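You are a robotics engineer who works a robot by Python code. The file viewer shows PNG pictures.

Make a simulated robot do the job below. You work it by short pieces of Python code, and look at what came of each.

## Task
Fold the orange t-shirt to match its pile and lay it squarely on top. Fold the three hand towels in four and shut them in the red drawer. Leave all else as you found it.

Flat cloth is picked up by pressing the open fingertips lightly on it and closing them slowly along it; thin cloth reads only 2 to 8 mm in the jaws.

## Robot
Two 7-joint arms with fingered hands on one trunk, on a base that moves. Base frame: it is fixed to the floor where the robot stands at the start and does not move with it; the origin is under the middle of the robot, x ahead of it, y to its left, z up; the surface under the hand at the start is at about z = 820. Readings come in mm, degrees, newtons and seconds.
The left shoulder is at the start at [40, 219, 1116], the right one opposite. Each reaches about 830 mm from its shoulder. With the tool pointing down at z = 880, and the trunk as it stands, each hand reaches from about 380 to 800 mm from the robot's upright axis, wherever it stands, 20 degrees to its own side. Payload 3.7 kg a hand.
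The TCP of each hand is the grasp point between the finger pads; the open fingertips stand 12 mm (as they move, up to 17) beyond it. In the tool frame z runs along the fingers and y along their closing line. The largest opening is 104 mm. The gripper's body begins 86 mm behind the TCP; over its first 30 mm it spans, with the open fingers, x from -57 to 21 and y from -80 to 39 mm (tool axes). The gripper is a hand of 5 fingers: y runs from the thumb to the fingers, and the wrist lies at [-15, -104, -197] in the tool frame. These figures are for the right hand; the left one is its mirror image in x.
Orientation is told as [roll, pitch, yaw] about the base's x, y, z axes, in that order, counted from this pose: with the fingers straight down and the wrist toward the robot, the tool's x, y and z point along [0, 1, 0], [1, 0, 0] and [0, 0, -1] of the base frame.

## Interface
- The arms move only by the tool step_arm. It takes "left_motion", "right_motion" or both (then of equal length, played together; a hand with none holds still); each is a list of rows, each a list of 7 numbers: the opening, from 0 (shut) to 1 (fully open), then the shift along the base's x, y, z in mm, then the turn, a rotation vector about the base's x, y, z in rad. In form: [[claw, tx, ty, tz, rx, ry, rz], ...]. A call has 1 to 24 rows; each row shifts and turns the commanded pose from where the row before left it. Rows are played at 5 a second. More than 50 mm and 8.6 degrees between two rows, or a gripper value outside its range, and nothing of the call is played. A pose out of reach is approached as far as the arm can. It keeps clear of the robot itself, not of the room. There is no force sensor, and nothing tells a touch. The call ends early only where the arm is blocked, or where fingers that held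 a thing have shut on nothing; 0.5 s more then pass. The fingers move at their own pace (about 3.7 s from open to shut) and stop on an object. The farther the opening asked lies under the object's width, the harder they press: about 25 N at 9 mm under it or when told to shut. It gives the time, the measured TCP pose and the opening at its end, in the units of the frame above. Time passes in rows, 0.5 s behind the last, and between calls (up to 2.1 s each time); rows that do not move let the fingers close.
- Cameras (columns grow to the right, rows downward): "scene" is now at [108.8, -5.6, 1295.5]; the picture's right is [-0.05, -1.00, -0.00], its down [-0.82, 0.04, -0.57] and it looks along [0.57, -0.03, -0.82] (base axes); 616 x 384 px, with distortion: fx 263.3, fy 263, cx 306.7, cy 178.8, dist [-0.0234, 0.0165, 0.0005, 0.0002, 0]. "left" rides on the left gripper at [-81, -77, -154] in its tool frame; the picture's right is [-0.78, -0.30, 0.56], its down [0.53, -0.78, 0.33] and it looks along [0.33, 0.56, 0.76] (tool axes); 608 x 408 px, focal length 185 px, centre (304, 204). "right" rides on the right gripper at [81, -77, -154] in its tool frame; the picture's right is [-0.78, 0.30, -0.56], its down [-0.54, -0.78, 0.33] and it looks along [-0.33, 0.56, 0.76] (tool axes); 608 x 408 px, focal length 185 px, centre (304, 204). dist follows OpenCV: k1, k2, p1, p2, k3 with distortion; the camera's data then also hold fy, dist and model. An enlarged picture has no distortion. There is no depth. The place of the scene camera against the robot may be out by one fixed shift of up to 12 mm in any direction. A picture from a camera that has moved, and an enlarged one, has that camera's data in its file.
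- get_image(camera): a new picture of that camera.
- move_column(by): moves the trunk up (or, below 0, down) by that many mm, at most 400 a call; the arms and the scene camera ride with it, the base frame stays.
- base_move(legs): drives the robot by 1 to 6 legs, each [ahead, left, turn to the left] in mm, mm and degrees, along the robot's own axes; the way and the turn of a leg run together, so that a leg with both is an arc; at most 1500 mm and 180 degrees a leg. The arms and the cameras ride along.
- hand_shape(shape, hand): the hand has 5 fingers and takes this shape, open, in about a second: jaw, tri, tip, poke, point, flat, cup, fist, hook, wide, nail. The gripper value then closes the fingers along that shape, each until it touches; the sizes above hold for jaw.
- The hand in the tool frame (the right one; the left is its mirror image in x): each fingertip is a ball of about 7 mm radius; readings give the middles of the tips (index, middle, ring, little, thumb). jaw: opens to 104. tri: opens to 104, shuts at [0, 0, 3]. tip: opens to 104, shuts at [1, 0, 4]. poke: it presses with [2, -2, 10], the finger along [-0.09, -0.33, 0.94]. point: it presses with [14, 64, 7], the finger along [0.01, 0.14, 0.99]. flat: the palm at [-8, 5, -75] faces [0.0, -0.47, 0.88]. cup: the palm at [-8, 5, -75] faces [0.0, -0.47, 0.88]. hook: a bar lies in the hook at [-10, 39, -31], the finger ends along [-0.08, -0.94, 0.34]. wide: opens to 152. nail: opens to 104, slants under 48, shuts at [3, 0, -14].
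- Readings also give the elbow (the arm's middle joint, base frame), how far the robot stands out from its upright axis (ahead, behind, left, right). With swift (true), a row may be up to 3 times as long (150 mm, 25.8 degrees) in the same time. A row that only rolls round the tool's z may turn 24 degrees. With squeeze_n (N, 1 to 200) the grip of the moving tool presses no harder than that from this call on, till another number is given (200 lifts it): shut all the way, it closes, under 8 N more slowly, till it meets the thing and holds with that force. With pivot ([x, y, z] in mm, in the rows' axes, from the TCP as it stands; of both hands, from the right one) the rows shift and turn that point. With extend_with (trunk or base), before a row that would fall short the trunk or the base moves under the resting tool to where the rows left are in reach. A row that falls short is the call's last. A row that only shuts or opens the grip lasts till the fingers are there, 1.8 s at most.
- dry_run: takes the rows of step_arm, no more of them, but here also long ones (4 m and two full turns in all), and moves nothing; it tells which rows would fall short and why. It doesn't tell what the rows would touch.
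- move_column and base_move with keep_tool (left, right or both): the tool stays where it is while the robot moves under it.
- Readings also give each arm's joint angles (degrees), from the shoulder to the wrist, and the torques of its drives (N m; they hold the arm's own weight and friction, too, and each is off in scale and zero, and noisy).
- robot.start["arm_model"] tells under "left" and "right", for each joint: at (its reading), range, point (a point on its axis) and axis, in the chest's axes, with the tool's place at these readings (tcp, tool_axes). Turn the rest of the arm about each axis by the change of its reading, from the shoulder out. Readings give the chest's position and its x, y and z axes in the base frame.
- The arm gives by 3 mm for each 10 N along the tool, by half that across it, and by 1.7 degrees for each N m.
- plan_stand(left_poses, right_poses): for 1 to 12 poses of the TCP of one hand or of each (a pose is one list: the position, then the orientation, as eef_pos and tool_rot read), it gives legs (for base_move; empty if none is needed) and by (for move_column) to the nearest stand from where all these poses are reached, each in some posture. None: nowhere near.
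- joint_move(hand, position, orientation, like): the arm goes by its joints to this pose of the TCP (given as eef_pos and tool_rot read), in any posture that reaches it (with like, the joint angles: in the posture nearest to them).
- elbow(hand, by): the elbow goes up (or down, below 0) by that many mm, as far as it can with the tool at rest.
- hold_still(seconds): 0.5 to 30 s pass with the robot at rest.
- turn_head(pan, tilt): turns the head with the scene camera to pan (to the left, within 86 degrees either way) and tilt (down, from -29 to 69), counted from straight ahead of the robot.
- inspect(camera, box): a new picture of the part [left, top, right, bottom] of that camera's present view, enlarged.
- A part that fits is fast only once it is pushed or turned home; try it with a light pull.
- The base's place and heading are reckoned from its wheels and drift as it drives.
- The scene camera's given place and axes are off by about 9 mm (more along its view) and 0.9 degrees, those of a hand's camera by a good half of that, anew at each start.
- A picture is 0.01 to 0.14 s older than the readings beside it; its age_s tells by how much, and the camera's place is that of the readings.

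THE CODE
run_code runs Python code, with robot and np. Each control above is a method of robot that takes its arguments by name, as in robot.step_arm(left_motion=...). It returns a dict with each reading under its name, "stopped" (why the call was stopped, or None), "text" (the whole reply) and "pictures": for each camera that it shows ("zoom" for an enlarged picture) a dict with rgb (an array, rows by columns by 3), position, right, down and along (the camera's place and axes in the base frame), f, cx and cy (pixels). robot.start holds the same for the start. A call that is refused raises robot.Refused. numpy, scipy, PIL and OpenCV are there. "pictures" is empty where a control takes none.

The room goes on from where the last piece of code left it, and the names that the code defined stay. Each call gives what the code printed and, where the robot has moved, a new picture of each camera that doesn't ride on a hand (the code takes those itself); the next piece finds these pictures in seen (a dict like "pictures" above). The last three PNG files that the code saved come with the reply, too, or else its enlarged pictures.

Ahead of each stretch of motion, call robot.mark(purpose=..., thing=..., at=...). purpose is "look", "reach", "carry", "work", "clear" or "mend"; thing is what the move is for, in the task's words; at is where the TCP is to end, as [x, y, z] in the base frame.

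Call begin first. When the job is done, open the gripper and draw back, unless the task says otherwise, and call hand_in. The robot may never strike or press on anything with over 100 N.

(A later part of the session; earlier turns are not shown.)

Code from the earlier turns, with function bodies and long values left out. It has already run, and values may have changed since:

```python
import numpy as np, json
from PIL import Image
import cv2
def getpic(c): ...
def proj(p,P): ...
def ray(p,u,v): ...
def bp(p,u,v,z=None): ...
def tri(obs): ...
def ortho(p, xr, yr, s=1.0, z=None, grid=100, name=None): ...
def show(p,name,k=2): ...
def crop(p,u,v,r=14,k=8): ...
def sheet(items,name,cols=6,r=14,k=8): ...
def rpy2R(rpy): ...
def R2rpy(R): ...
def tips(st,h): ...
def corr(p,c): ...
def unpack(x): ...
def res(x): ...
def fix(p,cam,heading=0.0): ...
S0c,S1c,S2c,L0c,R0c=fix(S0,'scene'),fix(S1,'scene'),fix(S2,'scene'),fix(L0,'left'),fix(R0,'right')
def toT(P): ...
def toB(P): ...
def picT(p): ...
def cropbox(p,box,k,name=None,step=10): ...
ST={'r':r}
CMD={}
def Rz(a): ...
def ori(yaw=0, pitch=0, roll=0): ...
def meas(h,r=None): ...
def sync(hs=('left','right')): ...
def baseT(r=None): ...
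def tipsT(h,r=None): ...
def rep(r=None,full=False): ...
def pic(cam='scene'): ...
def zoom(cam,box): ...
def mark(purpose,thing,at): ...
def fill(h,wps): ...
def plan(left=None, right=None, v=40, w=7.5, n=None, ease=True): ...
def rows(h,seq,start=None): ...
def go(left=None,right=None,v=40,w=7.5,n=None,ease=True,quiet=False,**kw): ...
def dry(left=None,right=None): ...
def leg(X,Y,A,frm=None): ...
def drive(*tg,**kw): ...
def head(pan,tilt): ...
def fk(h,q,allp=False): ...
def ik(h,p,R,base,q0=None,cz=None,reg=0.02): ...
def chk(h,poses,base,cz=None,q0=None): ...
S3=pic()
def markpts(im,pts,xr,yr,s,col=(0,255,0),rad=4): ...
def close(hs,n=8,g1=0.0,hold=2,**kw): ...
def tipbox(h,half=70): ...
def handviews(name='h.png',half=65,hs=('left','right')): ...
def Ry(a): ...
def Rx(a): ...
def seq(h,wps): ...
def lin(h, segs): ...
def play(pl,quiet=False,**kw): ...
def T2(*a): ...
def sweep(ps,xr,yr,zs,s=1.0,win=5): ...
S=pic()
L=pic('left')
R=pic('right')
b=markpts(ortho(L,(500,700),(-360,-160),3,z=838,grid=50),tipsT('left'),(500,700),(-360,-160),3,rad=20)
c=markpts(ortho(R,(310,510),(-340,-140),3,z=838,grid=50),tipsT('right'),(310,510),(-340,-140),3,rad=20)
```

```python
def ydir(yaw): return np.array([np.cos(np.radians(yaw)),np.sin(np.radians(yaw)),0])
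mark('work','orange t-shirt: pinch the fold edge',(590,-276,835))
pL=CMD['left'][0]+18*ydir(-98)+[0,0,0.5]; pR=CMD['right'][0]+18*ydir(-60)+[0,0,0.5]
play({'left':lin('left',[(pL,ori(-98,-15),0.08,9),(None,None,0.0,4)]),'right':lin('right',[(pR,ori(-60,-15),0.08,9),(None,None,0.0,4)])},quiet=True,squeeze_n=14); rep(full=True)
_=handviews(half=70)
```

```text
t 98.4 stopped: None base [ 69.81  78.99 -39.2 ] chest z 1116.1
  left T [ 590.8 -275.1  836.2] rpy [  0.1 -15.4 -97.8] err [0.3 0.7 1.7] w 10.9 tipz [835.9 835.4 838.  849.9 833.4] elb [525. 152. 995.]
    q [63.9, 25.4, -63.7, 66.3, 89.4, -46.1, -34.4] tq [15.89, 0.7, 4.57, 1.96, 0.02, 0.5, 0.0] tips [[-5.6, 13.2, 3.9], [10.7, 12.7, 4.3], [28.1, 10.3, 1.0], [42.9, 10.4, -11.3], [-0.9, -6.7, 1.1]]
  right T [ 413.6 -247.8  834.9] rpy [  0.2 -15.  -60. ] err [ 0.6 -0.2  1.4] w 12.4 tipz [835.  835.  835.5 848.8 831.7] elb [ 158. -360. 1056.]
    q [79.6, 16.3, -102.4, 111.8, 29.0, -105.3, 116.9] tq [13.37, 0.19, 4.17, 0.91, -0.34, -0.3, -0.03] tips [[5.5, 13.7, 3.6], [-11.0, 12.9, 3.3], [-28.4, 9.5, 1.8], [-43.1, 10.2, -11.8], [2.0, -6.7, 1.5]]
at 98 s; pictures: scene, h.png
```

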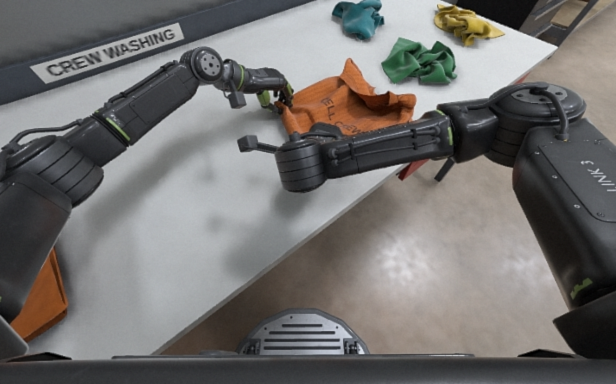

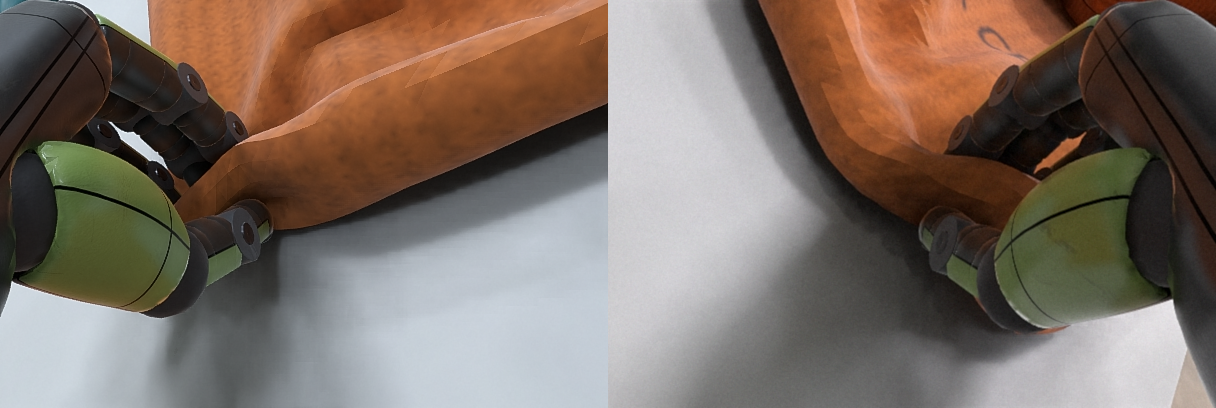

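```python
mark('carry','orange t-shirt',(440,413,885))
ST['r']=robot.move_column(by=112); sync(); rep(full=True)
_=handviews(half=140)
M=(CMD['left'][0]+CMD['right'][0])/2; dv=np.array([180,-27,0.])
def pair(M,ang,dz,pitch,yl=-98,yr=-60):
    d=Rz(ang)@dv/2+np.array([0,0,-dz/2]); M=np.array(M,float)
    return (M+d,ori(yl+ang,pitch)),(M-d,ori(yr+ang,pitch))
W=[pair((505,-275,1050),4,8,-18),pair((510,-280,1140),20,14,-22),pair((515,-275,1200),40,15,-25),pair((518,-270,1215),54.6,15,-25)]
chk('left',[w[0] for w in W],baseT()); chk('right',[w[1] for w in W],baseT())
_=dry(left=[w[0] for w in W],right=[w[1] for w in W])
```

```text
t 100.2 stopped: None base [ 69.81  78.99 -39.2 ] chest z 1228.9
  left T [ 590.6 -275.2  945.3] rpy [ -0.1 -15.2 -97.9] err [0. 0. 0.] w 9.2 tipz [945.  945.6 945.8 959.4 943.3] elb [ 527.  153. 1110.]
    q [64.4, 25.9, -65.4, 66.7, 90.3, -45.2, -34.2] tq [18.27, 1.19, 6.16, 2.59, 0.24, 0.84, 0.09] tips [[-5.6, 13.2, 3.9], [11.9, 12.0, 2.9], [27.9, 7.2, 1.4], [42.9, 9.4, -12.1], [-2.4, -6.8, 0.2]]
  right T [ 413.7 -248.7  944.8] rpy [  0.2 -14.8 -60.1] err [0. 0. 0.] w 12.0 tipz [944.8 944.9 945.9 958.7 941.6] elb [ 158. -360. 1169.]
    q [79.6, 16.3, -102.8, 112.0, 29.1, -105.3, 117.3] tq [15.51, -0.15, 5.4, 1.6, -0.67, -0.53, 0.01] tips [[5.5, 13.7, 3.6], [-11.0, 12.9, 3.3], [-28.1, 9.4, 1.2], [-43.1, 10.2, -11.8], [2.0, -6.7, 1.5]]
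   left [ 596. -282. 1046.] err 0.0 [ 72.  29. -64.  72.  88. -49. -22.] elb [ 539.  156. 1151.]
   left [ 599. -262. 1133.] err 0.0 [ 76.  34. -60.  89.  66. -53.  12.] elb [ 549.  184. 1175.]
   left [ 593. -227. 1192.] err 0.0 [ 80.  36. -58. 103.  45. -71.  42.] elb [ 552.  190. 1192.]
   left [ 581. -204. 1208.] err 0.0 [ 83.  33. -59. 109.  37. -88.  57.] elb [ 551.  174. 1206.]
   right [ 414. -268. 1054.] err 0.0 [  91.   21.  -95.  118.   37. -107.  108.] elb [ 138. -378. 1232.]
   right [ 421. -298. 1147.] err 0.0 [ 99.  33. -88. 122.  42. -91.  88.] elb [  73. -408. 1277.]
   right [ 437. -323. 1208.] err 0.0 [102.  44. -82. 116.  53. -66.  62.] elb [  17. -422. 1282.]
   right [ 455. -336. 1222.] err 0.0 [ 99.  45. -78. 105.  69. -52.  36.] elb [   8. -425. 1274.]
every row is in reach
left fingertips at the last pose, as now bent (base frame): [[625.0, -39.0, 1211.0], [632.0, -24.0, 1211.0], [635.0, -6.0, 1212.0], [637.0, 9.0, 1224.0], [609.0, -27.0, 1205.0]]
right fingertips at the last pose, as now bent (base frame): [[545.0, -182.0, 1226.0], [547.0, -198.0, 1226.0], [546.0, -215.0, 1226.0], [544.0, -231.0, 1238.0], [525.0, -189.0, 1219.0]]
at 101 s; pictures: scene, h.png
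```

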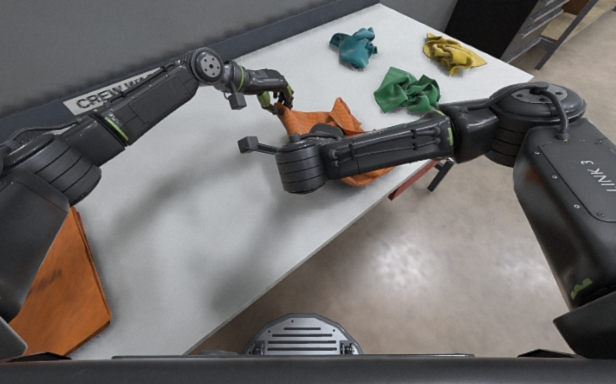

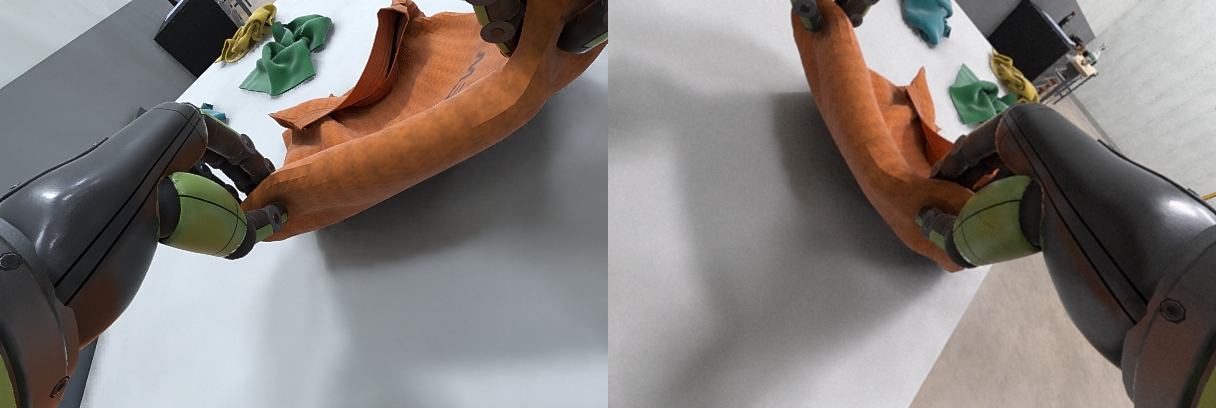

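```python
W=[pair((505,-275,1050),2,8,-17),pair((510,-280,1140),14,14,-20),pair((515,-275,1190),36,15,-22),pair((518,-270,1200),54.6,15,-22)]
ok=go(left=[w[0] for w in W],right=[w[1] for w in W],v=32,w=6)
head(0,48)
_=handviews(half=140); S=pic(); show(S,'s.png')
```

```text
t 105.0 stopped: None base [ 69.81  78.99 -39.2 ] chest z 1228.7
  left T [ 580.6 -204.2 1193.8] rpy [  0.1 -22.  -43.4] err [-0.5  0.2  1.3] w 7.8 tipz [1194.5 1195.6 1196.2 1208.  1189.5] elb [ 556.  184. 1234.]
  right T [ 453.8 -335.2 1208.3] rpy [ -0.2 -21.8  -5.4] err [-1.1  0.4  0.8] w 11.8 tipz [1210.  1209.8 1210.8 1223.2 1205.1] elb [   9. -423. 1288.]
at 106 s; pictures: scene, h.png, s.png
```

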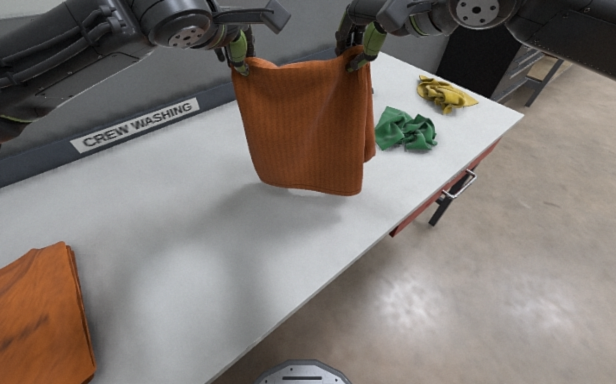

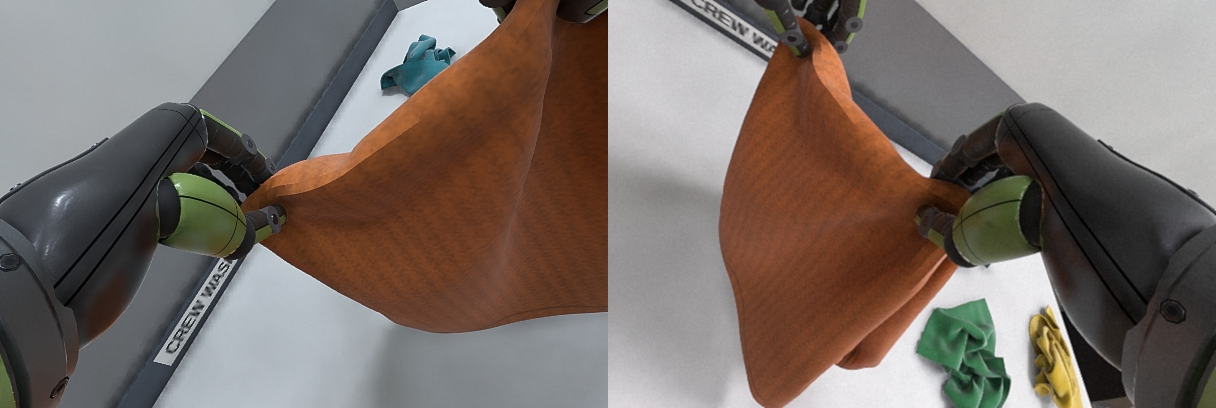

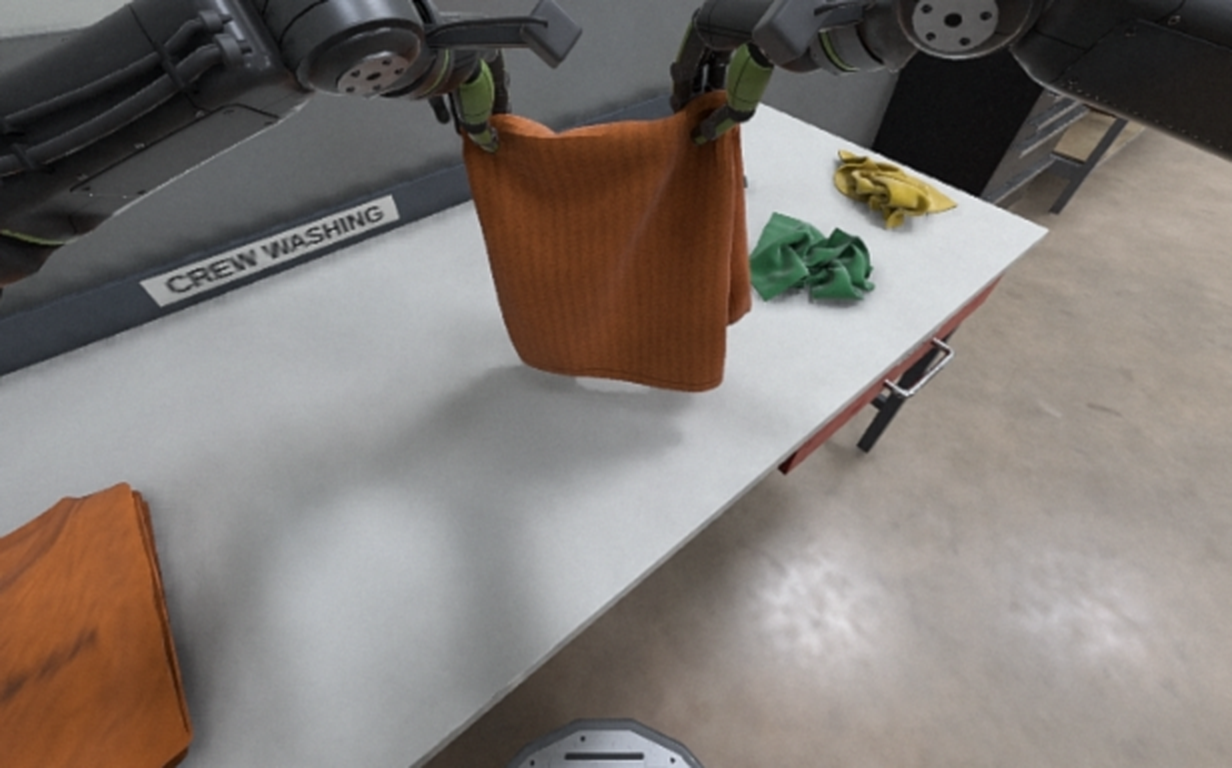

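```python
print('left foot',bp(S3,108,318,0),bp(S3,112,312,0),'right foot',bp(S3,500,317,0),bp(S3,496,311,0))
print('rear', bp(picT(S0c),127,364,0), bp(picT(S0c),484,224,0))
S0T=picT(S0c);R0T=picT(R0c)
# base plate screws seen from scene and right camera at the start
print(tri([(S0c,289,318.5),(R0c,8,281)]),tri([(S0c,334,326.5),(R0c,54.5,280.5)]))
for z in (200,250,300):
    print(z,[bp(S0c,u,v,z)[:2].round(0) for u,v in ((300,309),(250,330),(236,355),(350,328),(368,355))],[bp(R0c,u,v,z)[:2].round(0) for u,v in ((30,269),(80,272),(110,281),(128,302),(130,328),(122,360),(90,408))])
```

```text
left foot [341.98 636.33   0.  ] [367.49 631.36   0.  ] right foot [  327.95 -1169.       0.  ] [  354.  -1164.2     0. ]
rear [325.03 628.62   0.  ] [  339.51 -1160.48     0.  ]
(array([212.18,  32.57, 441.35]), [np.float64(9.797807784408837), np.float64(9.797807784408835)]) (array([212.35, -70.95, 527.17]), [np.float64(47.42844148421264), np.float64(47.42844148421264)])
200 [array([265.,  -5.]), array([204., 178.]), array([131., 221.]), array([ 192., -184.]), array([ 108., -234.])] [array([230., 116.]), array([265.,  11.]), array([269., -78.]), array([ 229., -169.]), array([ 161., -226.]), array([  77., -265.]), array([ -40., -266.])]
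250 [array([257.,  -5.]), array([199., 170.]), array([129., 211.]), array([ 188., -176.]), array([ 107., -224.])] [array([235.,  98.]), array([268.,  -2.]), array([272., -86.]), array([ 233., -173.]), array([ 169., -227.]), array([  90., -264.]), array([ -21., -265.])]
300 [array([249.,  -5.]), array([194., 161.]), array([128., 200.]), array([ 184., -168.]), array([ 107., -214.])] [array([239.,  80.]), array([271., -15.]), array([275., -95.]), array([ 238., -176.]), array([ 177., -228.]), array([ 102., -263.]), array([  -3., -264.])]
at 106 s; pictures: none, as the robot has not moved
```

```python
drive((62,378,0))
_=handviews(half=150); S=pic(); show(S,'s.png'); _=ortho(S,(300,900),(100,700),1.5,z=850,grid=50,name='o.png')
```

```text
t 109.2 stopped: None base [ 63.29 379.5   -0.2 ] chest z 1228.6
  left T [ 638.6  478.9 1193.7] rpy [  0.1 -21.9  -4.3] err [0. 0. 0.] w 7.3 tipz [1194.4 1195.5 1196.1 1207.9 1188.9] elb [ 375.  764. 1234.]
  right T [ 622.2  296.6 1208.5] rpy [ -0.3 -21.8  33.6] err [0. 0. 0.] w 8.9 tipz [1209.6 1209.4 1211.5 1223.4 1205.5] elb [ 332.  -52. 1288.]
at 110 s; pictures: scene, h.png, s.png, o.png
```

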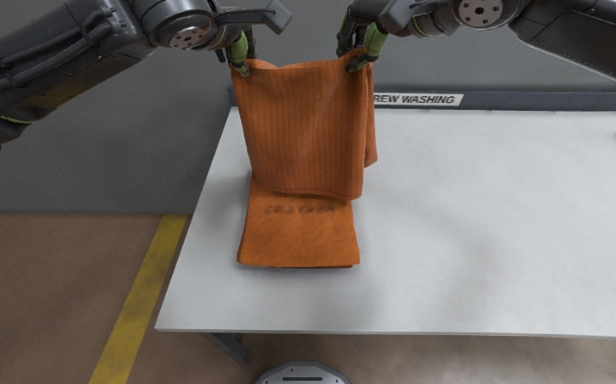

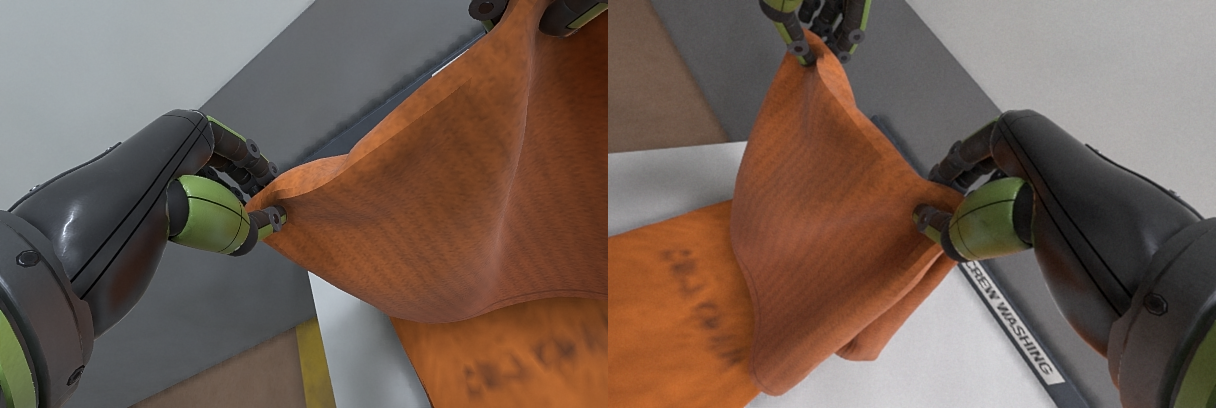

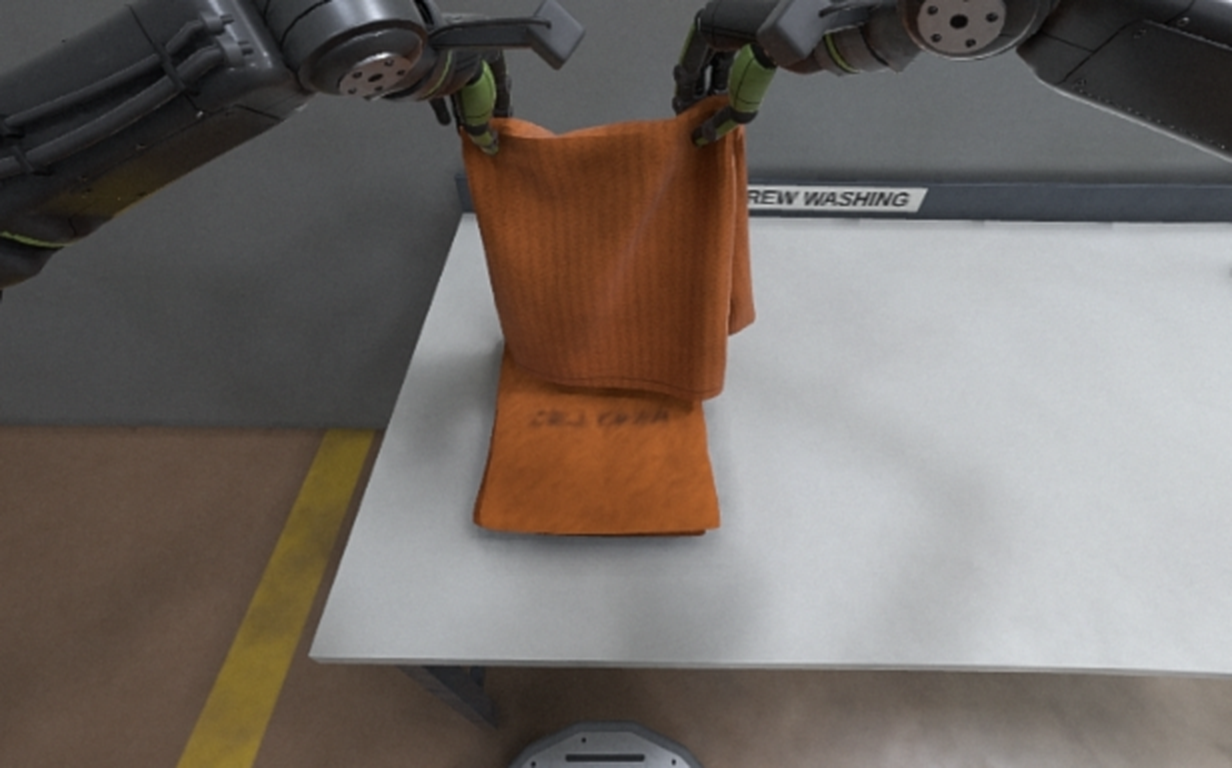

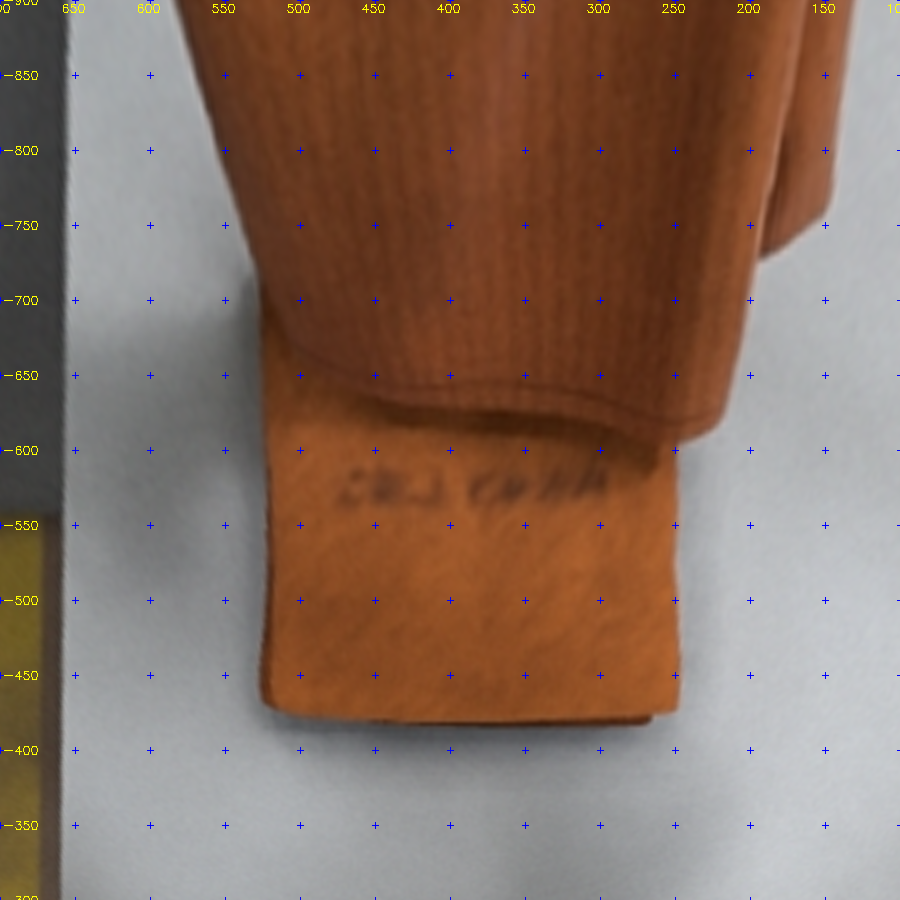

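```python
Z=zoom('scene',[200,20,420,230]); show(Z,'z.png')
R=zoom('right',[100,170,340,408]); show(R,'r.png'); L=zoom('left',[290,190,608,408]); show(L,'l.png')
```

```text
at 112 s; pictures: z.png, r.png, l.png
```

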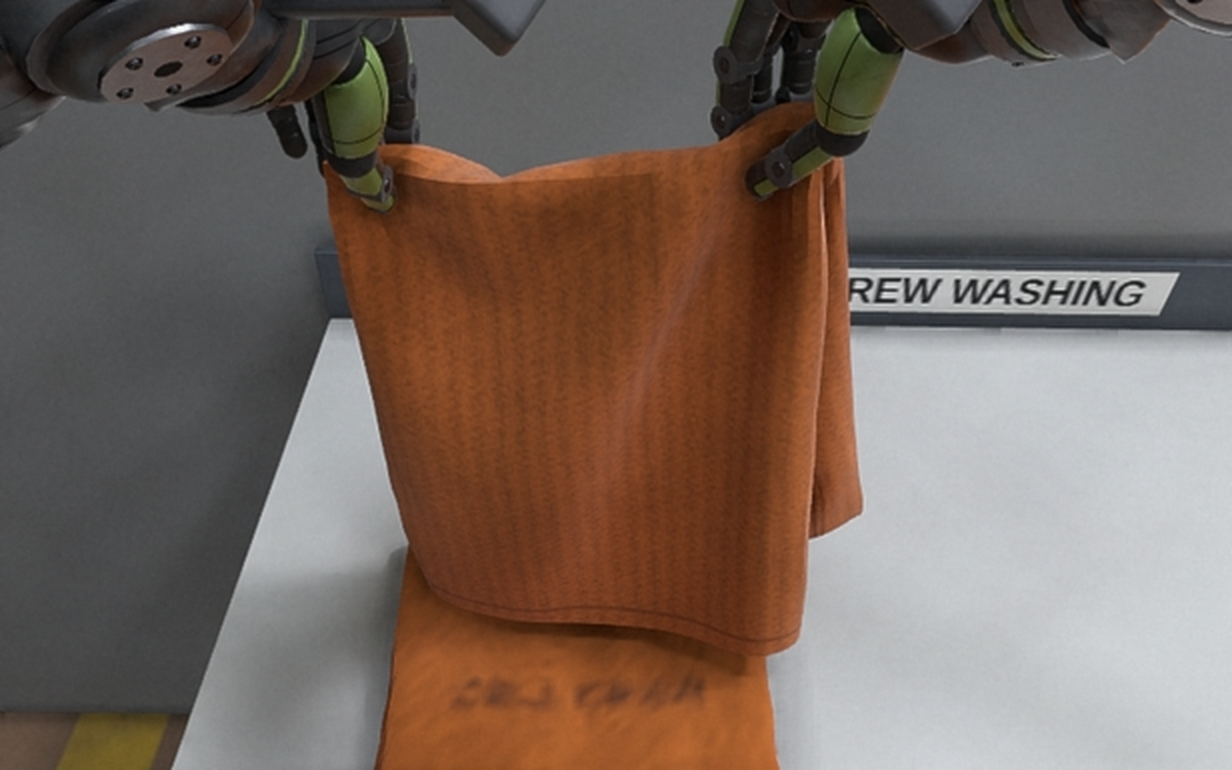

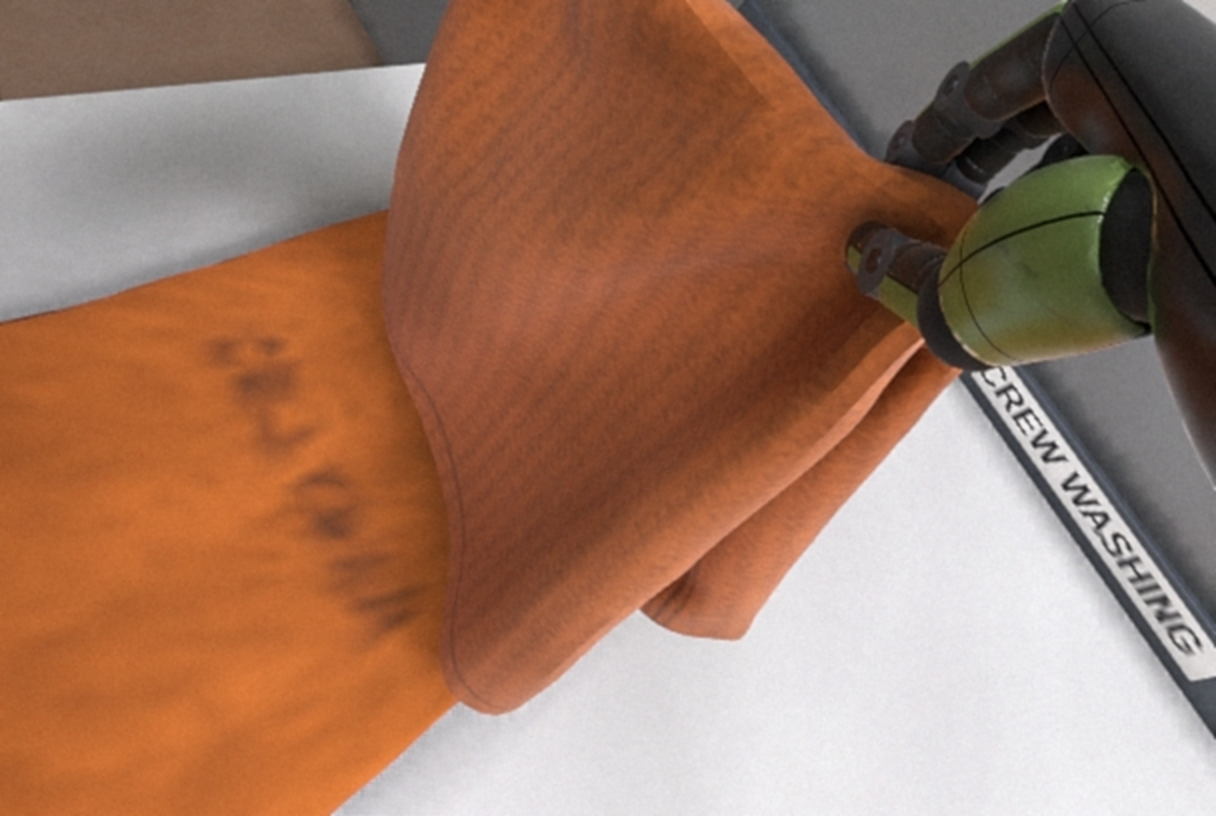

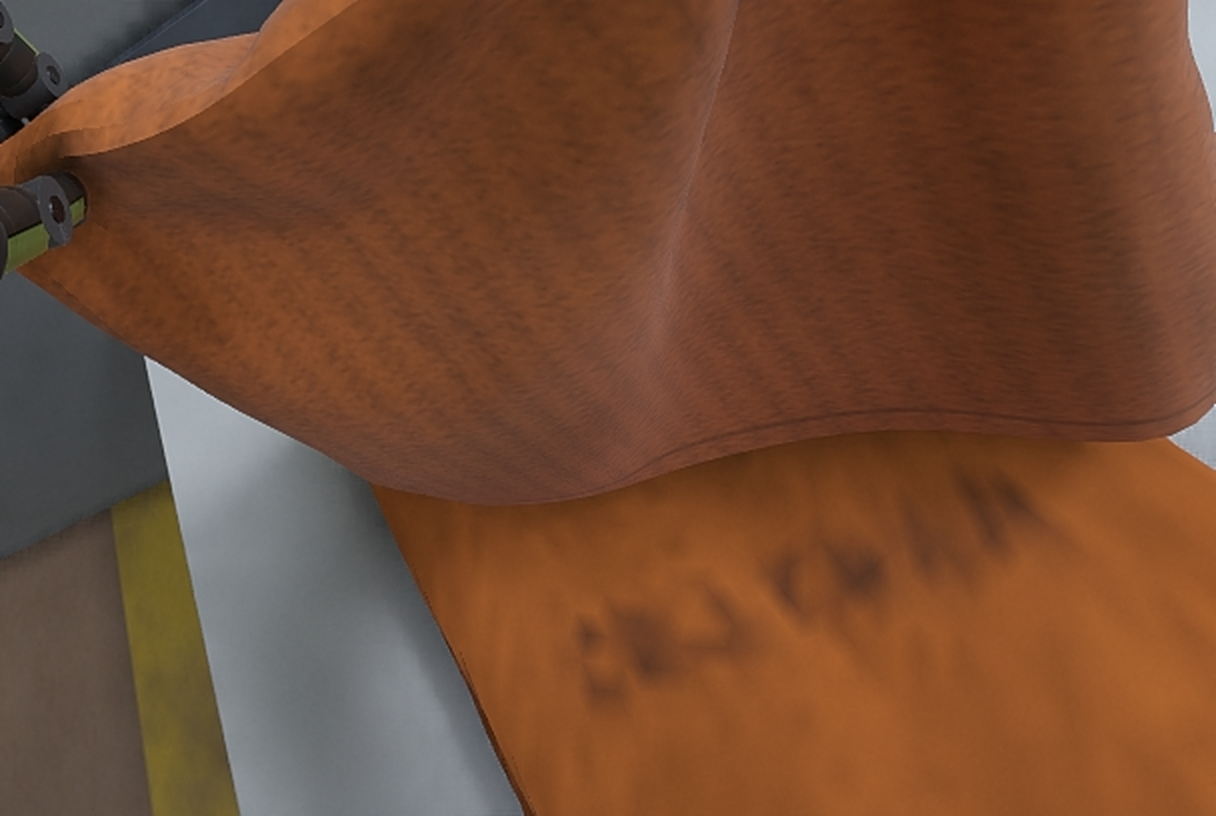

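```python
print('hem right',T2((Z,790,648),(R,497,713)))
print('sleeve corner',T2((Z,861,514),(R,743,638)))
print('sleeve 2',T2((Z,812,536),(R,670,630)))
print('print W',T2((Z,700,690),(R,410,610),(L,1020,495)),'print C',T2((Z,462,692),(R,240,350),(L,590,660)))
for z in (880,895,910):
    print(z,[bp(Z,u/2,v/2,z)[:2].round(0) for u,v in ((432,588),(520,617),(640,627),(770,655),(800,635))],[bp(R,u/2,v/2,z)[:2].round(0) for u,v in ((388,330),(425,440),(447,600),(470,705),(520,708))],[bp(L,u/2,v/2,z)[:2].round(0) for u,v in ((375,485),(520,505),(700,465),(900,432),(1150,440))])
```

```text
hem right (array([581., 239., 894.]), array([0.5, 0.5]))
sleeve corner (array([669., 182., 938.]), array([0.6, 0.6]))
sleeve 2 (array([638., 220., 946.]), array([4.5, 4.5]))
print W (array([580., 298., 849.]), array([1.8, 3.2, 2.3])) print C (array([572., 467., 854.]), array([0.8, 3.7, 3.6]))
880 [array([648., 494.]), array([620., 428.]), array([611., 341.]), array([586., 250.]), array([604., 227.])] [array([619., 437.]), array([610., 370.]), array([587., 293.]), array([577., 248.]), array([592., 230.])] [array([659., 515.]), array([627., 455.]), array([615., 380.]), array([602., 314.]), array([577., 262.])]
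895 [array([634., 491.]), array([607., 426.]), array([598., 342.]), array([574., 254.]), array([592., 231.])] [array([614., 432.]), array([605., 367.]), array([583., 293.]), array([574., 249.]), array([588., 232.])] [array([653., 511.]), array([622., 453.]), array([611., 381.]), array([598., 318.]), array([574., 267.])]
910 [array([621., 488.]), array([595., 425.]), array([586., 343.]), array([563., 257.]), array([580., 235.])] [array([609., 427.]), array([601., 364.]), array([579., 293.]), array([570., 251.]), array([584., 235.])] [array([648., 507.]), array([618., 451.]), array([608., 382.]), array([595., 321.]), array([572., 272.])]
at 112 s; pictures: none, as the robot has not moved
```

```python
Lw=[((720,487,1190),ori(0,-22)),((772,492,1165),ori(3,-22)),((745,493,1135),ori(2,-22)),((650,493,1075),ori(-1,-20)),((545,493,995),ori(-4,-17)),((482,493,925),ori(-4,-15))]
Rw=[((725,305,1203),ori(36,-22)),((790,311,1175),ori(38,-22)),((758,312,1143),ori(37,-22)),((645,311,1080),ori(35,-20)),((532,311,998),ori(33,-17)),((466,311,926),ori(33,-15))]
_=dry(left=Lw,right=Rw)
ok=go(left=Lw,right=Rw,v=26)
_=handviews(half=150); Z=zoom('scene',[180,90,440,290]); show(Z,'z.png'); _=ortho(Z,(300,900),(100,700),1.5,z=860,grid=50,name='o.png')
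```

```text
every row is in reach
left fingertips at the last pose, as now bent (base frame): [[333.0, 607.0, 924.0], [329.0, 624.0, 924.0], [320.0, 639.0, 926.0], [314.0, 653.0, 939.0], [312.0, 610.0, 921.0]]
right fingertips at the last pose, as now bent (base frame): [[361.0, 446.0, 925.0], [371.0, 434.0, 926.0], [382.0, 419.0, 928.0], [392.0, 409.0, 939.0], [349.0, 430.0, 923.0]]
t 116.9 stopped: None base [ 63.39 379.48  -0.3 ] chest z 1228.4
  left T [481.1 492.2 924.9] rpy [ -0.1 -14.8  -4.1] err [-0.9 -0.8 -0.1] w 6.6 tipz [924.  925.1 925.2 938.4 921. ] elb [ 301.  810. 1097.]
  right T [466.4 310.4 926.4] rpy [  0. -15.  33.] err [ 0.4 -0.6  0.4] w 8.8 tipz [925.9 926.  928.6 940.7 924.2] elb [ 296.  -71. 1129.]
at 117 s; pictures: scene, h.png, z.png, o.png
```

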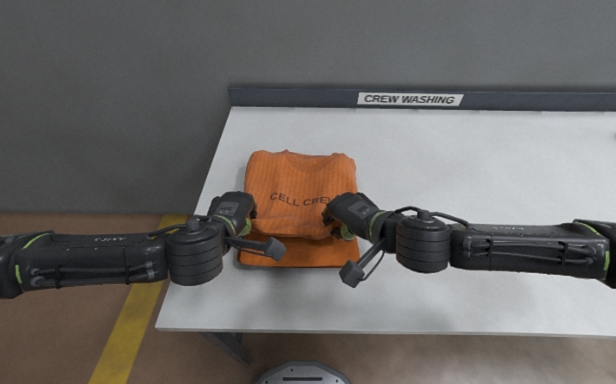

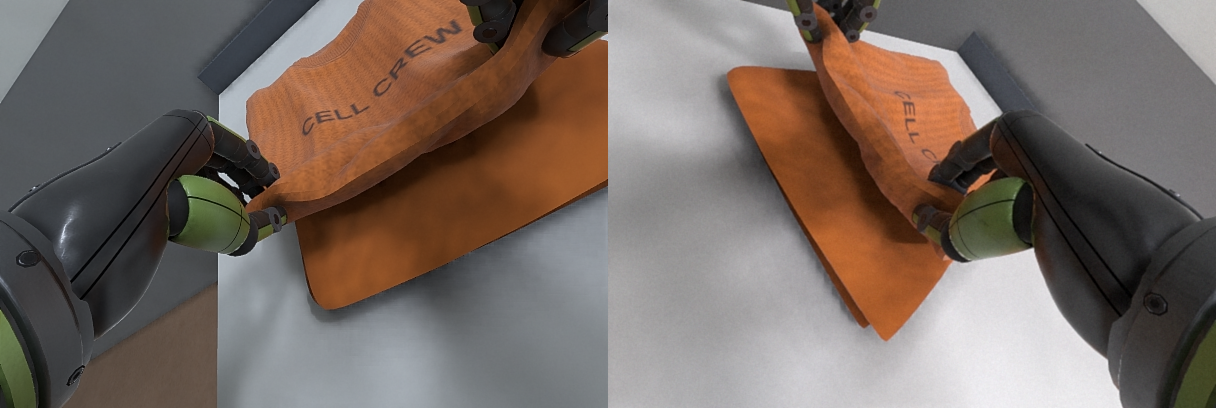

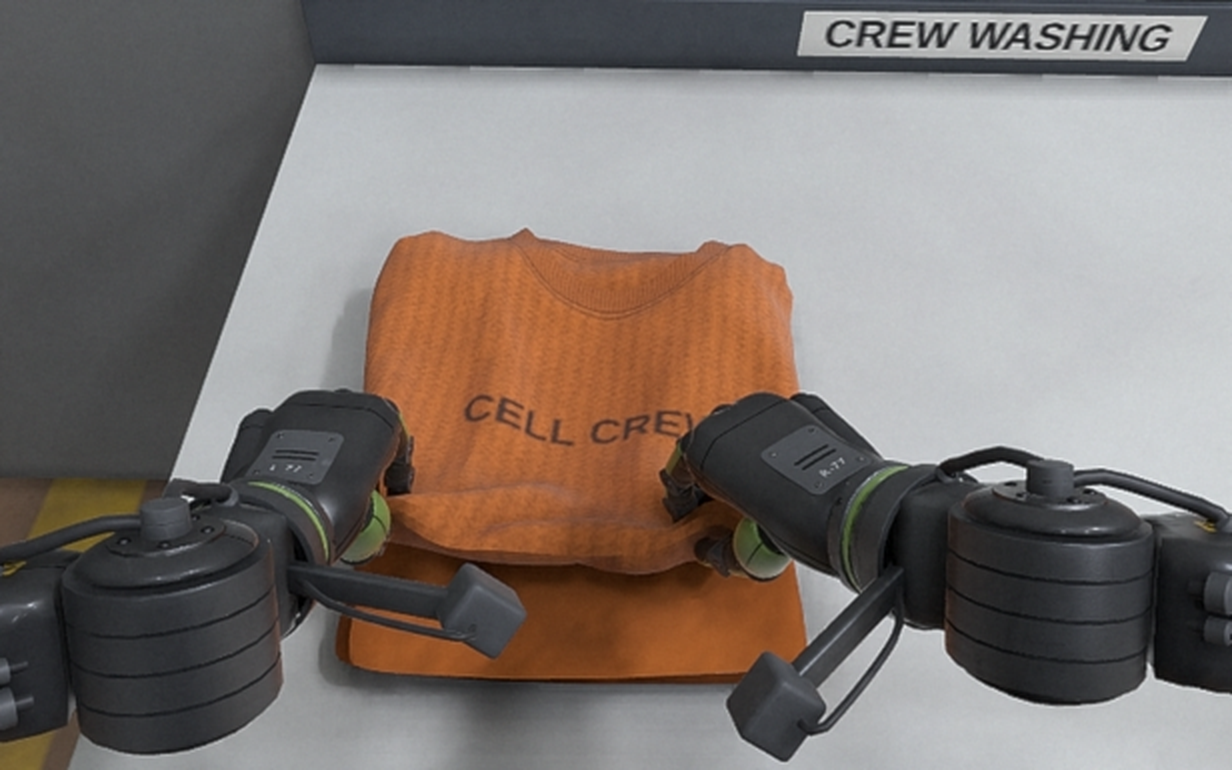

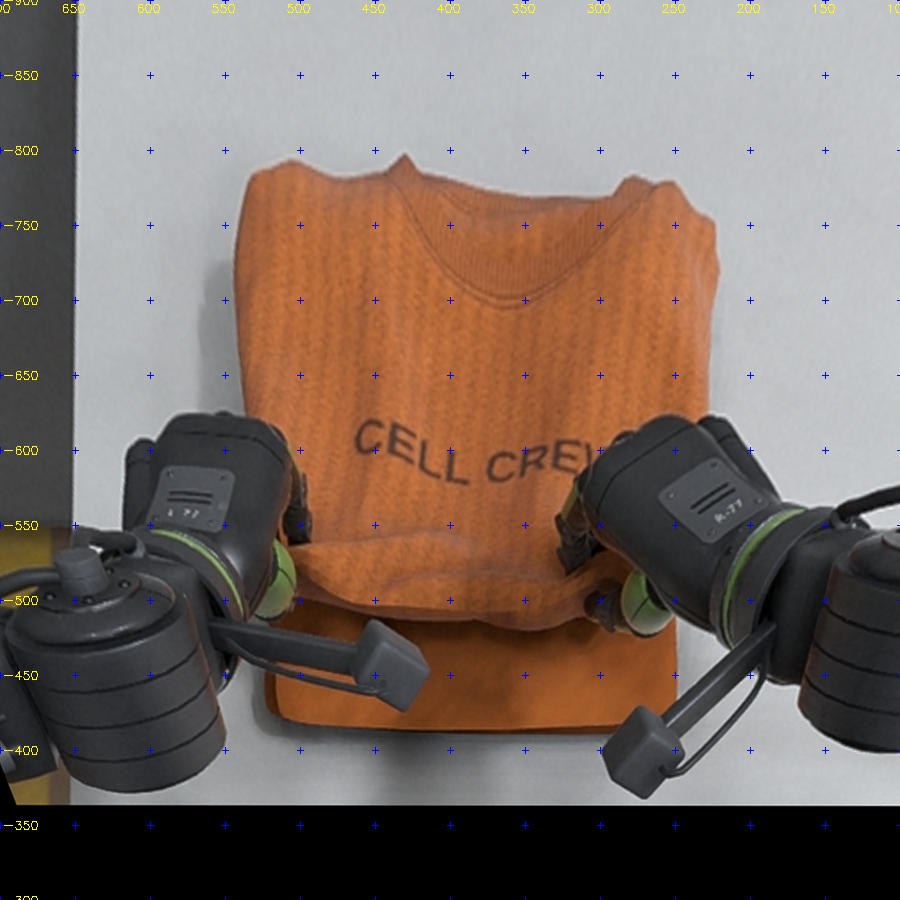

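```python
go(left=[((465,494,900),ori(-4,-24)),((452,495,877),Ry(-17)@ori(-4,-15))],right=[((451,311,901),Ry(-9)@ori(33,-15)),((440,312,878),Ry(-17)@ori(33,-15))],v=16,w=5)
Z=zoom('scene',[180,90,440,290]); _=ortho(Z,(300,900),(100,700),1.5,z=870,grid=50,name='o0.png')
mark('clear','orange t-shirt',(370,405,960))
play({'left':lin('left',[((446,495,881),None,0.28,5),((412,497,884),None,0.4,3),((385,520,910),ori(-8,-22),0.45,2),((380,560,975),ori(-12,-12),0.45,3)]),
      'right':lin('right',[((434,311,882),None,0.28,5),((400,303,885),None,0.4,3),((375,280,910),Ry(-8)@ori(33,-15),0.45,2),((380,225,975),ori(25,-12),0.45,3)])})
Z=zoom('scene',[180,110,440,300]); show(Z,'z.png'); _=ortho(Z,(300,900),(100,700),1.5,z=870,grid=50,name='o.png')
```

```text
t 118.6 stopped: None base [ 63.39 379.48  -0.3 ] chest z 1228.4
  left T [452.4 494.1 877.9] rpy [  1.1 -32.2  -4.5] err [ 0.4 -0.9  0.9] w 6.6 tipz [881.  882.  880.8 893.  872. ] elb [ 259.  809. 1047.]
  right T [440.2 311.5 878.4] rpy [-10.4 -28.8  36.8] err [ 0.2 -0.5  0.4] w 8.8 tipz [880.3 882.2 886.3 899.8 873.9] elb [ 254.  -68. 1068.]
NOTE {'left hand out of reach, approached as far as the arm can': 'row 10 (row 10: joint 4 at its end (1 is at the shoulder); short by 13.0 mm and 3.0 degrees)', 'right hand out of reach, approached as far as the arm can': 'row 10 (row 10: joint 4 at its end (1 is at the shoulder); short by 11.0 mm and 2.0 degrees)'}
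STOPPED None | chunk 0 of 13
t 121.1 stopped: None base [ 63.39 379.48  -0.3 ] chest z 1228.6
  left T [392.9 512.2 901.5] rpy [  0.4 -24.7  -6.9] err [ 12.9 -47.8 -73.5] w 45.7 tipz [909.5 911.  914.3 925.9 885. ] elb [ 241.  838. 1070.]
  right T [381.4 285.5 903. ] rpy [ -6.1 -23.5  34.9] err [  1.4  60.5 -72. ] w 46.6 tipz [910.8 911.9 918.2 930.5 887.8] elb [ 226.  -99. 1091.]
at 121 s; pictures: scene, o0.png, z.png, o.png
```

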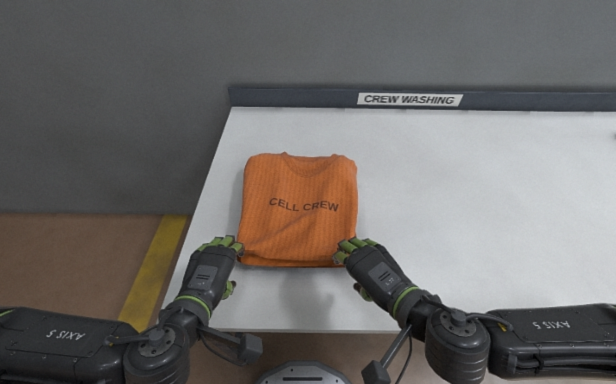

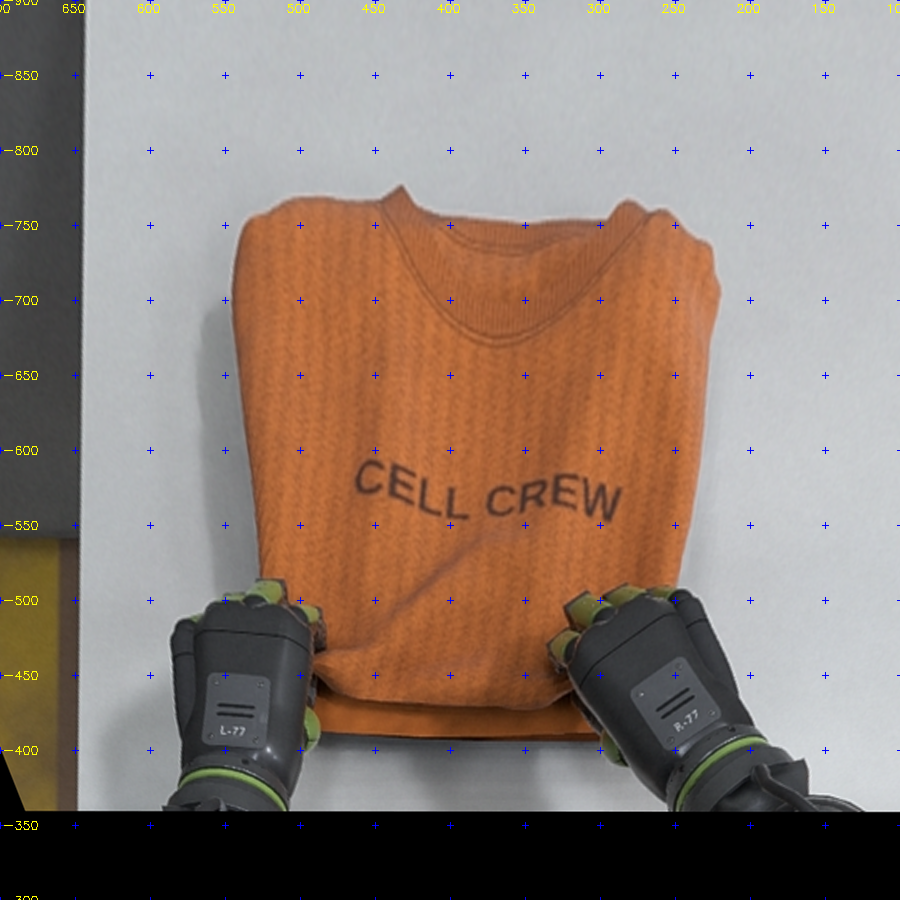

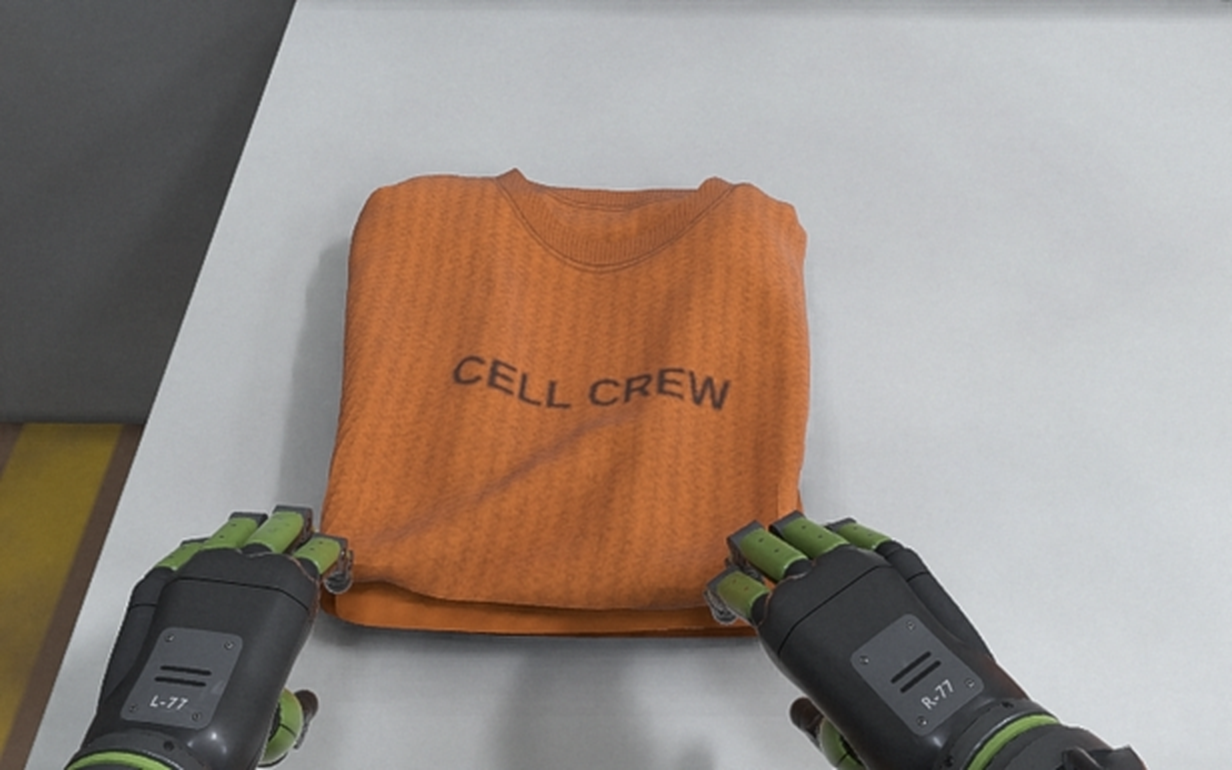

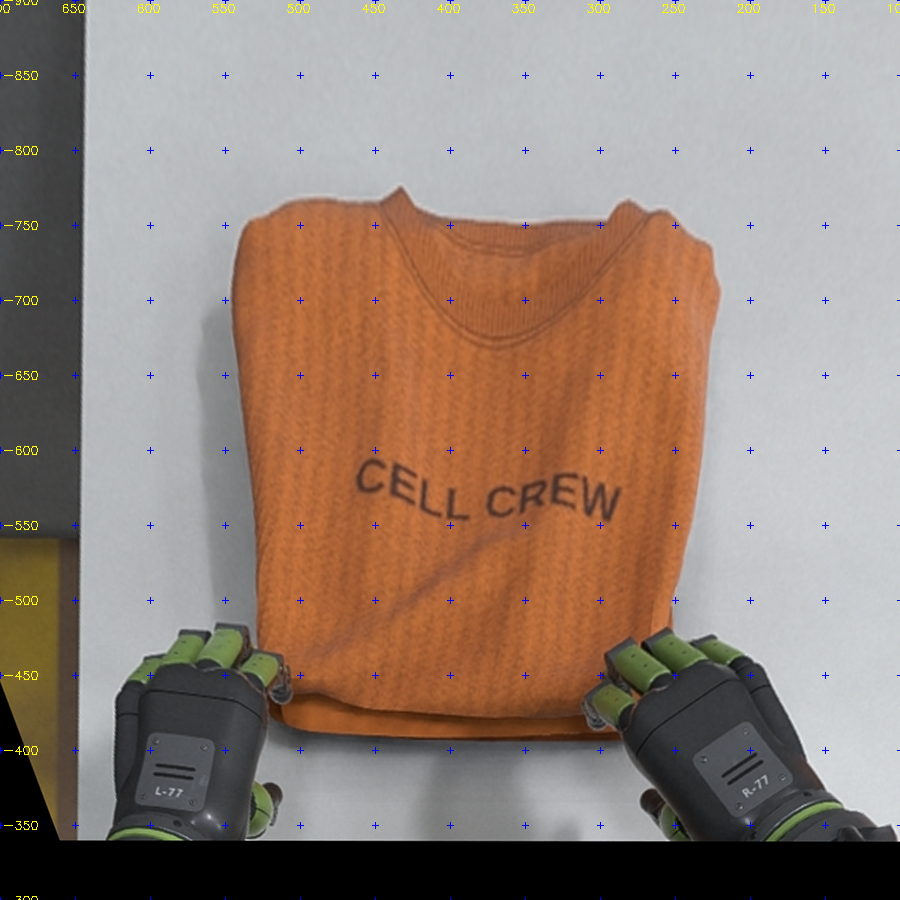

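```python
L=zoom('left',[300,0,608,260]); R=zoom('right',[0,0,330,260]); show(L,'l.png'); show(R,'r.png')
Z=zoom('scene',[215,135,385,280])
H,Q=sweep([Z,L,R],(400,800),(190,570),np.arange(840,935,2),1.6,6)
def hmap(H,Q,xr,yr,s,z0,z1,th=0.3,stp=30):
    im=cv2.applyColorMap(np.clip((H-z0)*255/(z1-z0),0,255).astype(np.uint8),cv2.COLORMAP_TURBO)[...,::-1].copy(); im[Q<th]=0
    for x in np.arange(xr[0]+10,xr[1],stp):
        for y in np.arange(yr[0]+10,yr[1],stp):
            i,j=int((xr[1]-x)*s),int((yr[1]-y)*s)
            if Q[i,j]>th: cv2.putText(im,str(int(H[i,j]-820)),(j-8,i+4),cv2.FONT_HERSHEY_SIMPLEX,0.4,(255,255,255),1)
    return im
Image.fromarray(np.hstack([hmap(H,Q,(400,800),(190,570),1.6,840,935),ortho(Z,(400,800),(190,570),1.6,z=890,grid=50)])).save('d.png')
```

```text
at 121 s; pictures: l.png, r.png, d.png
```

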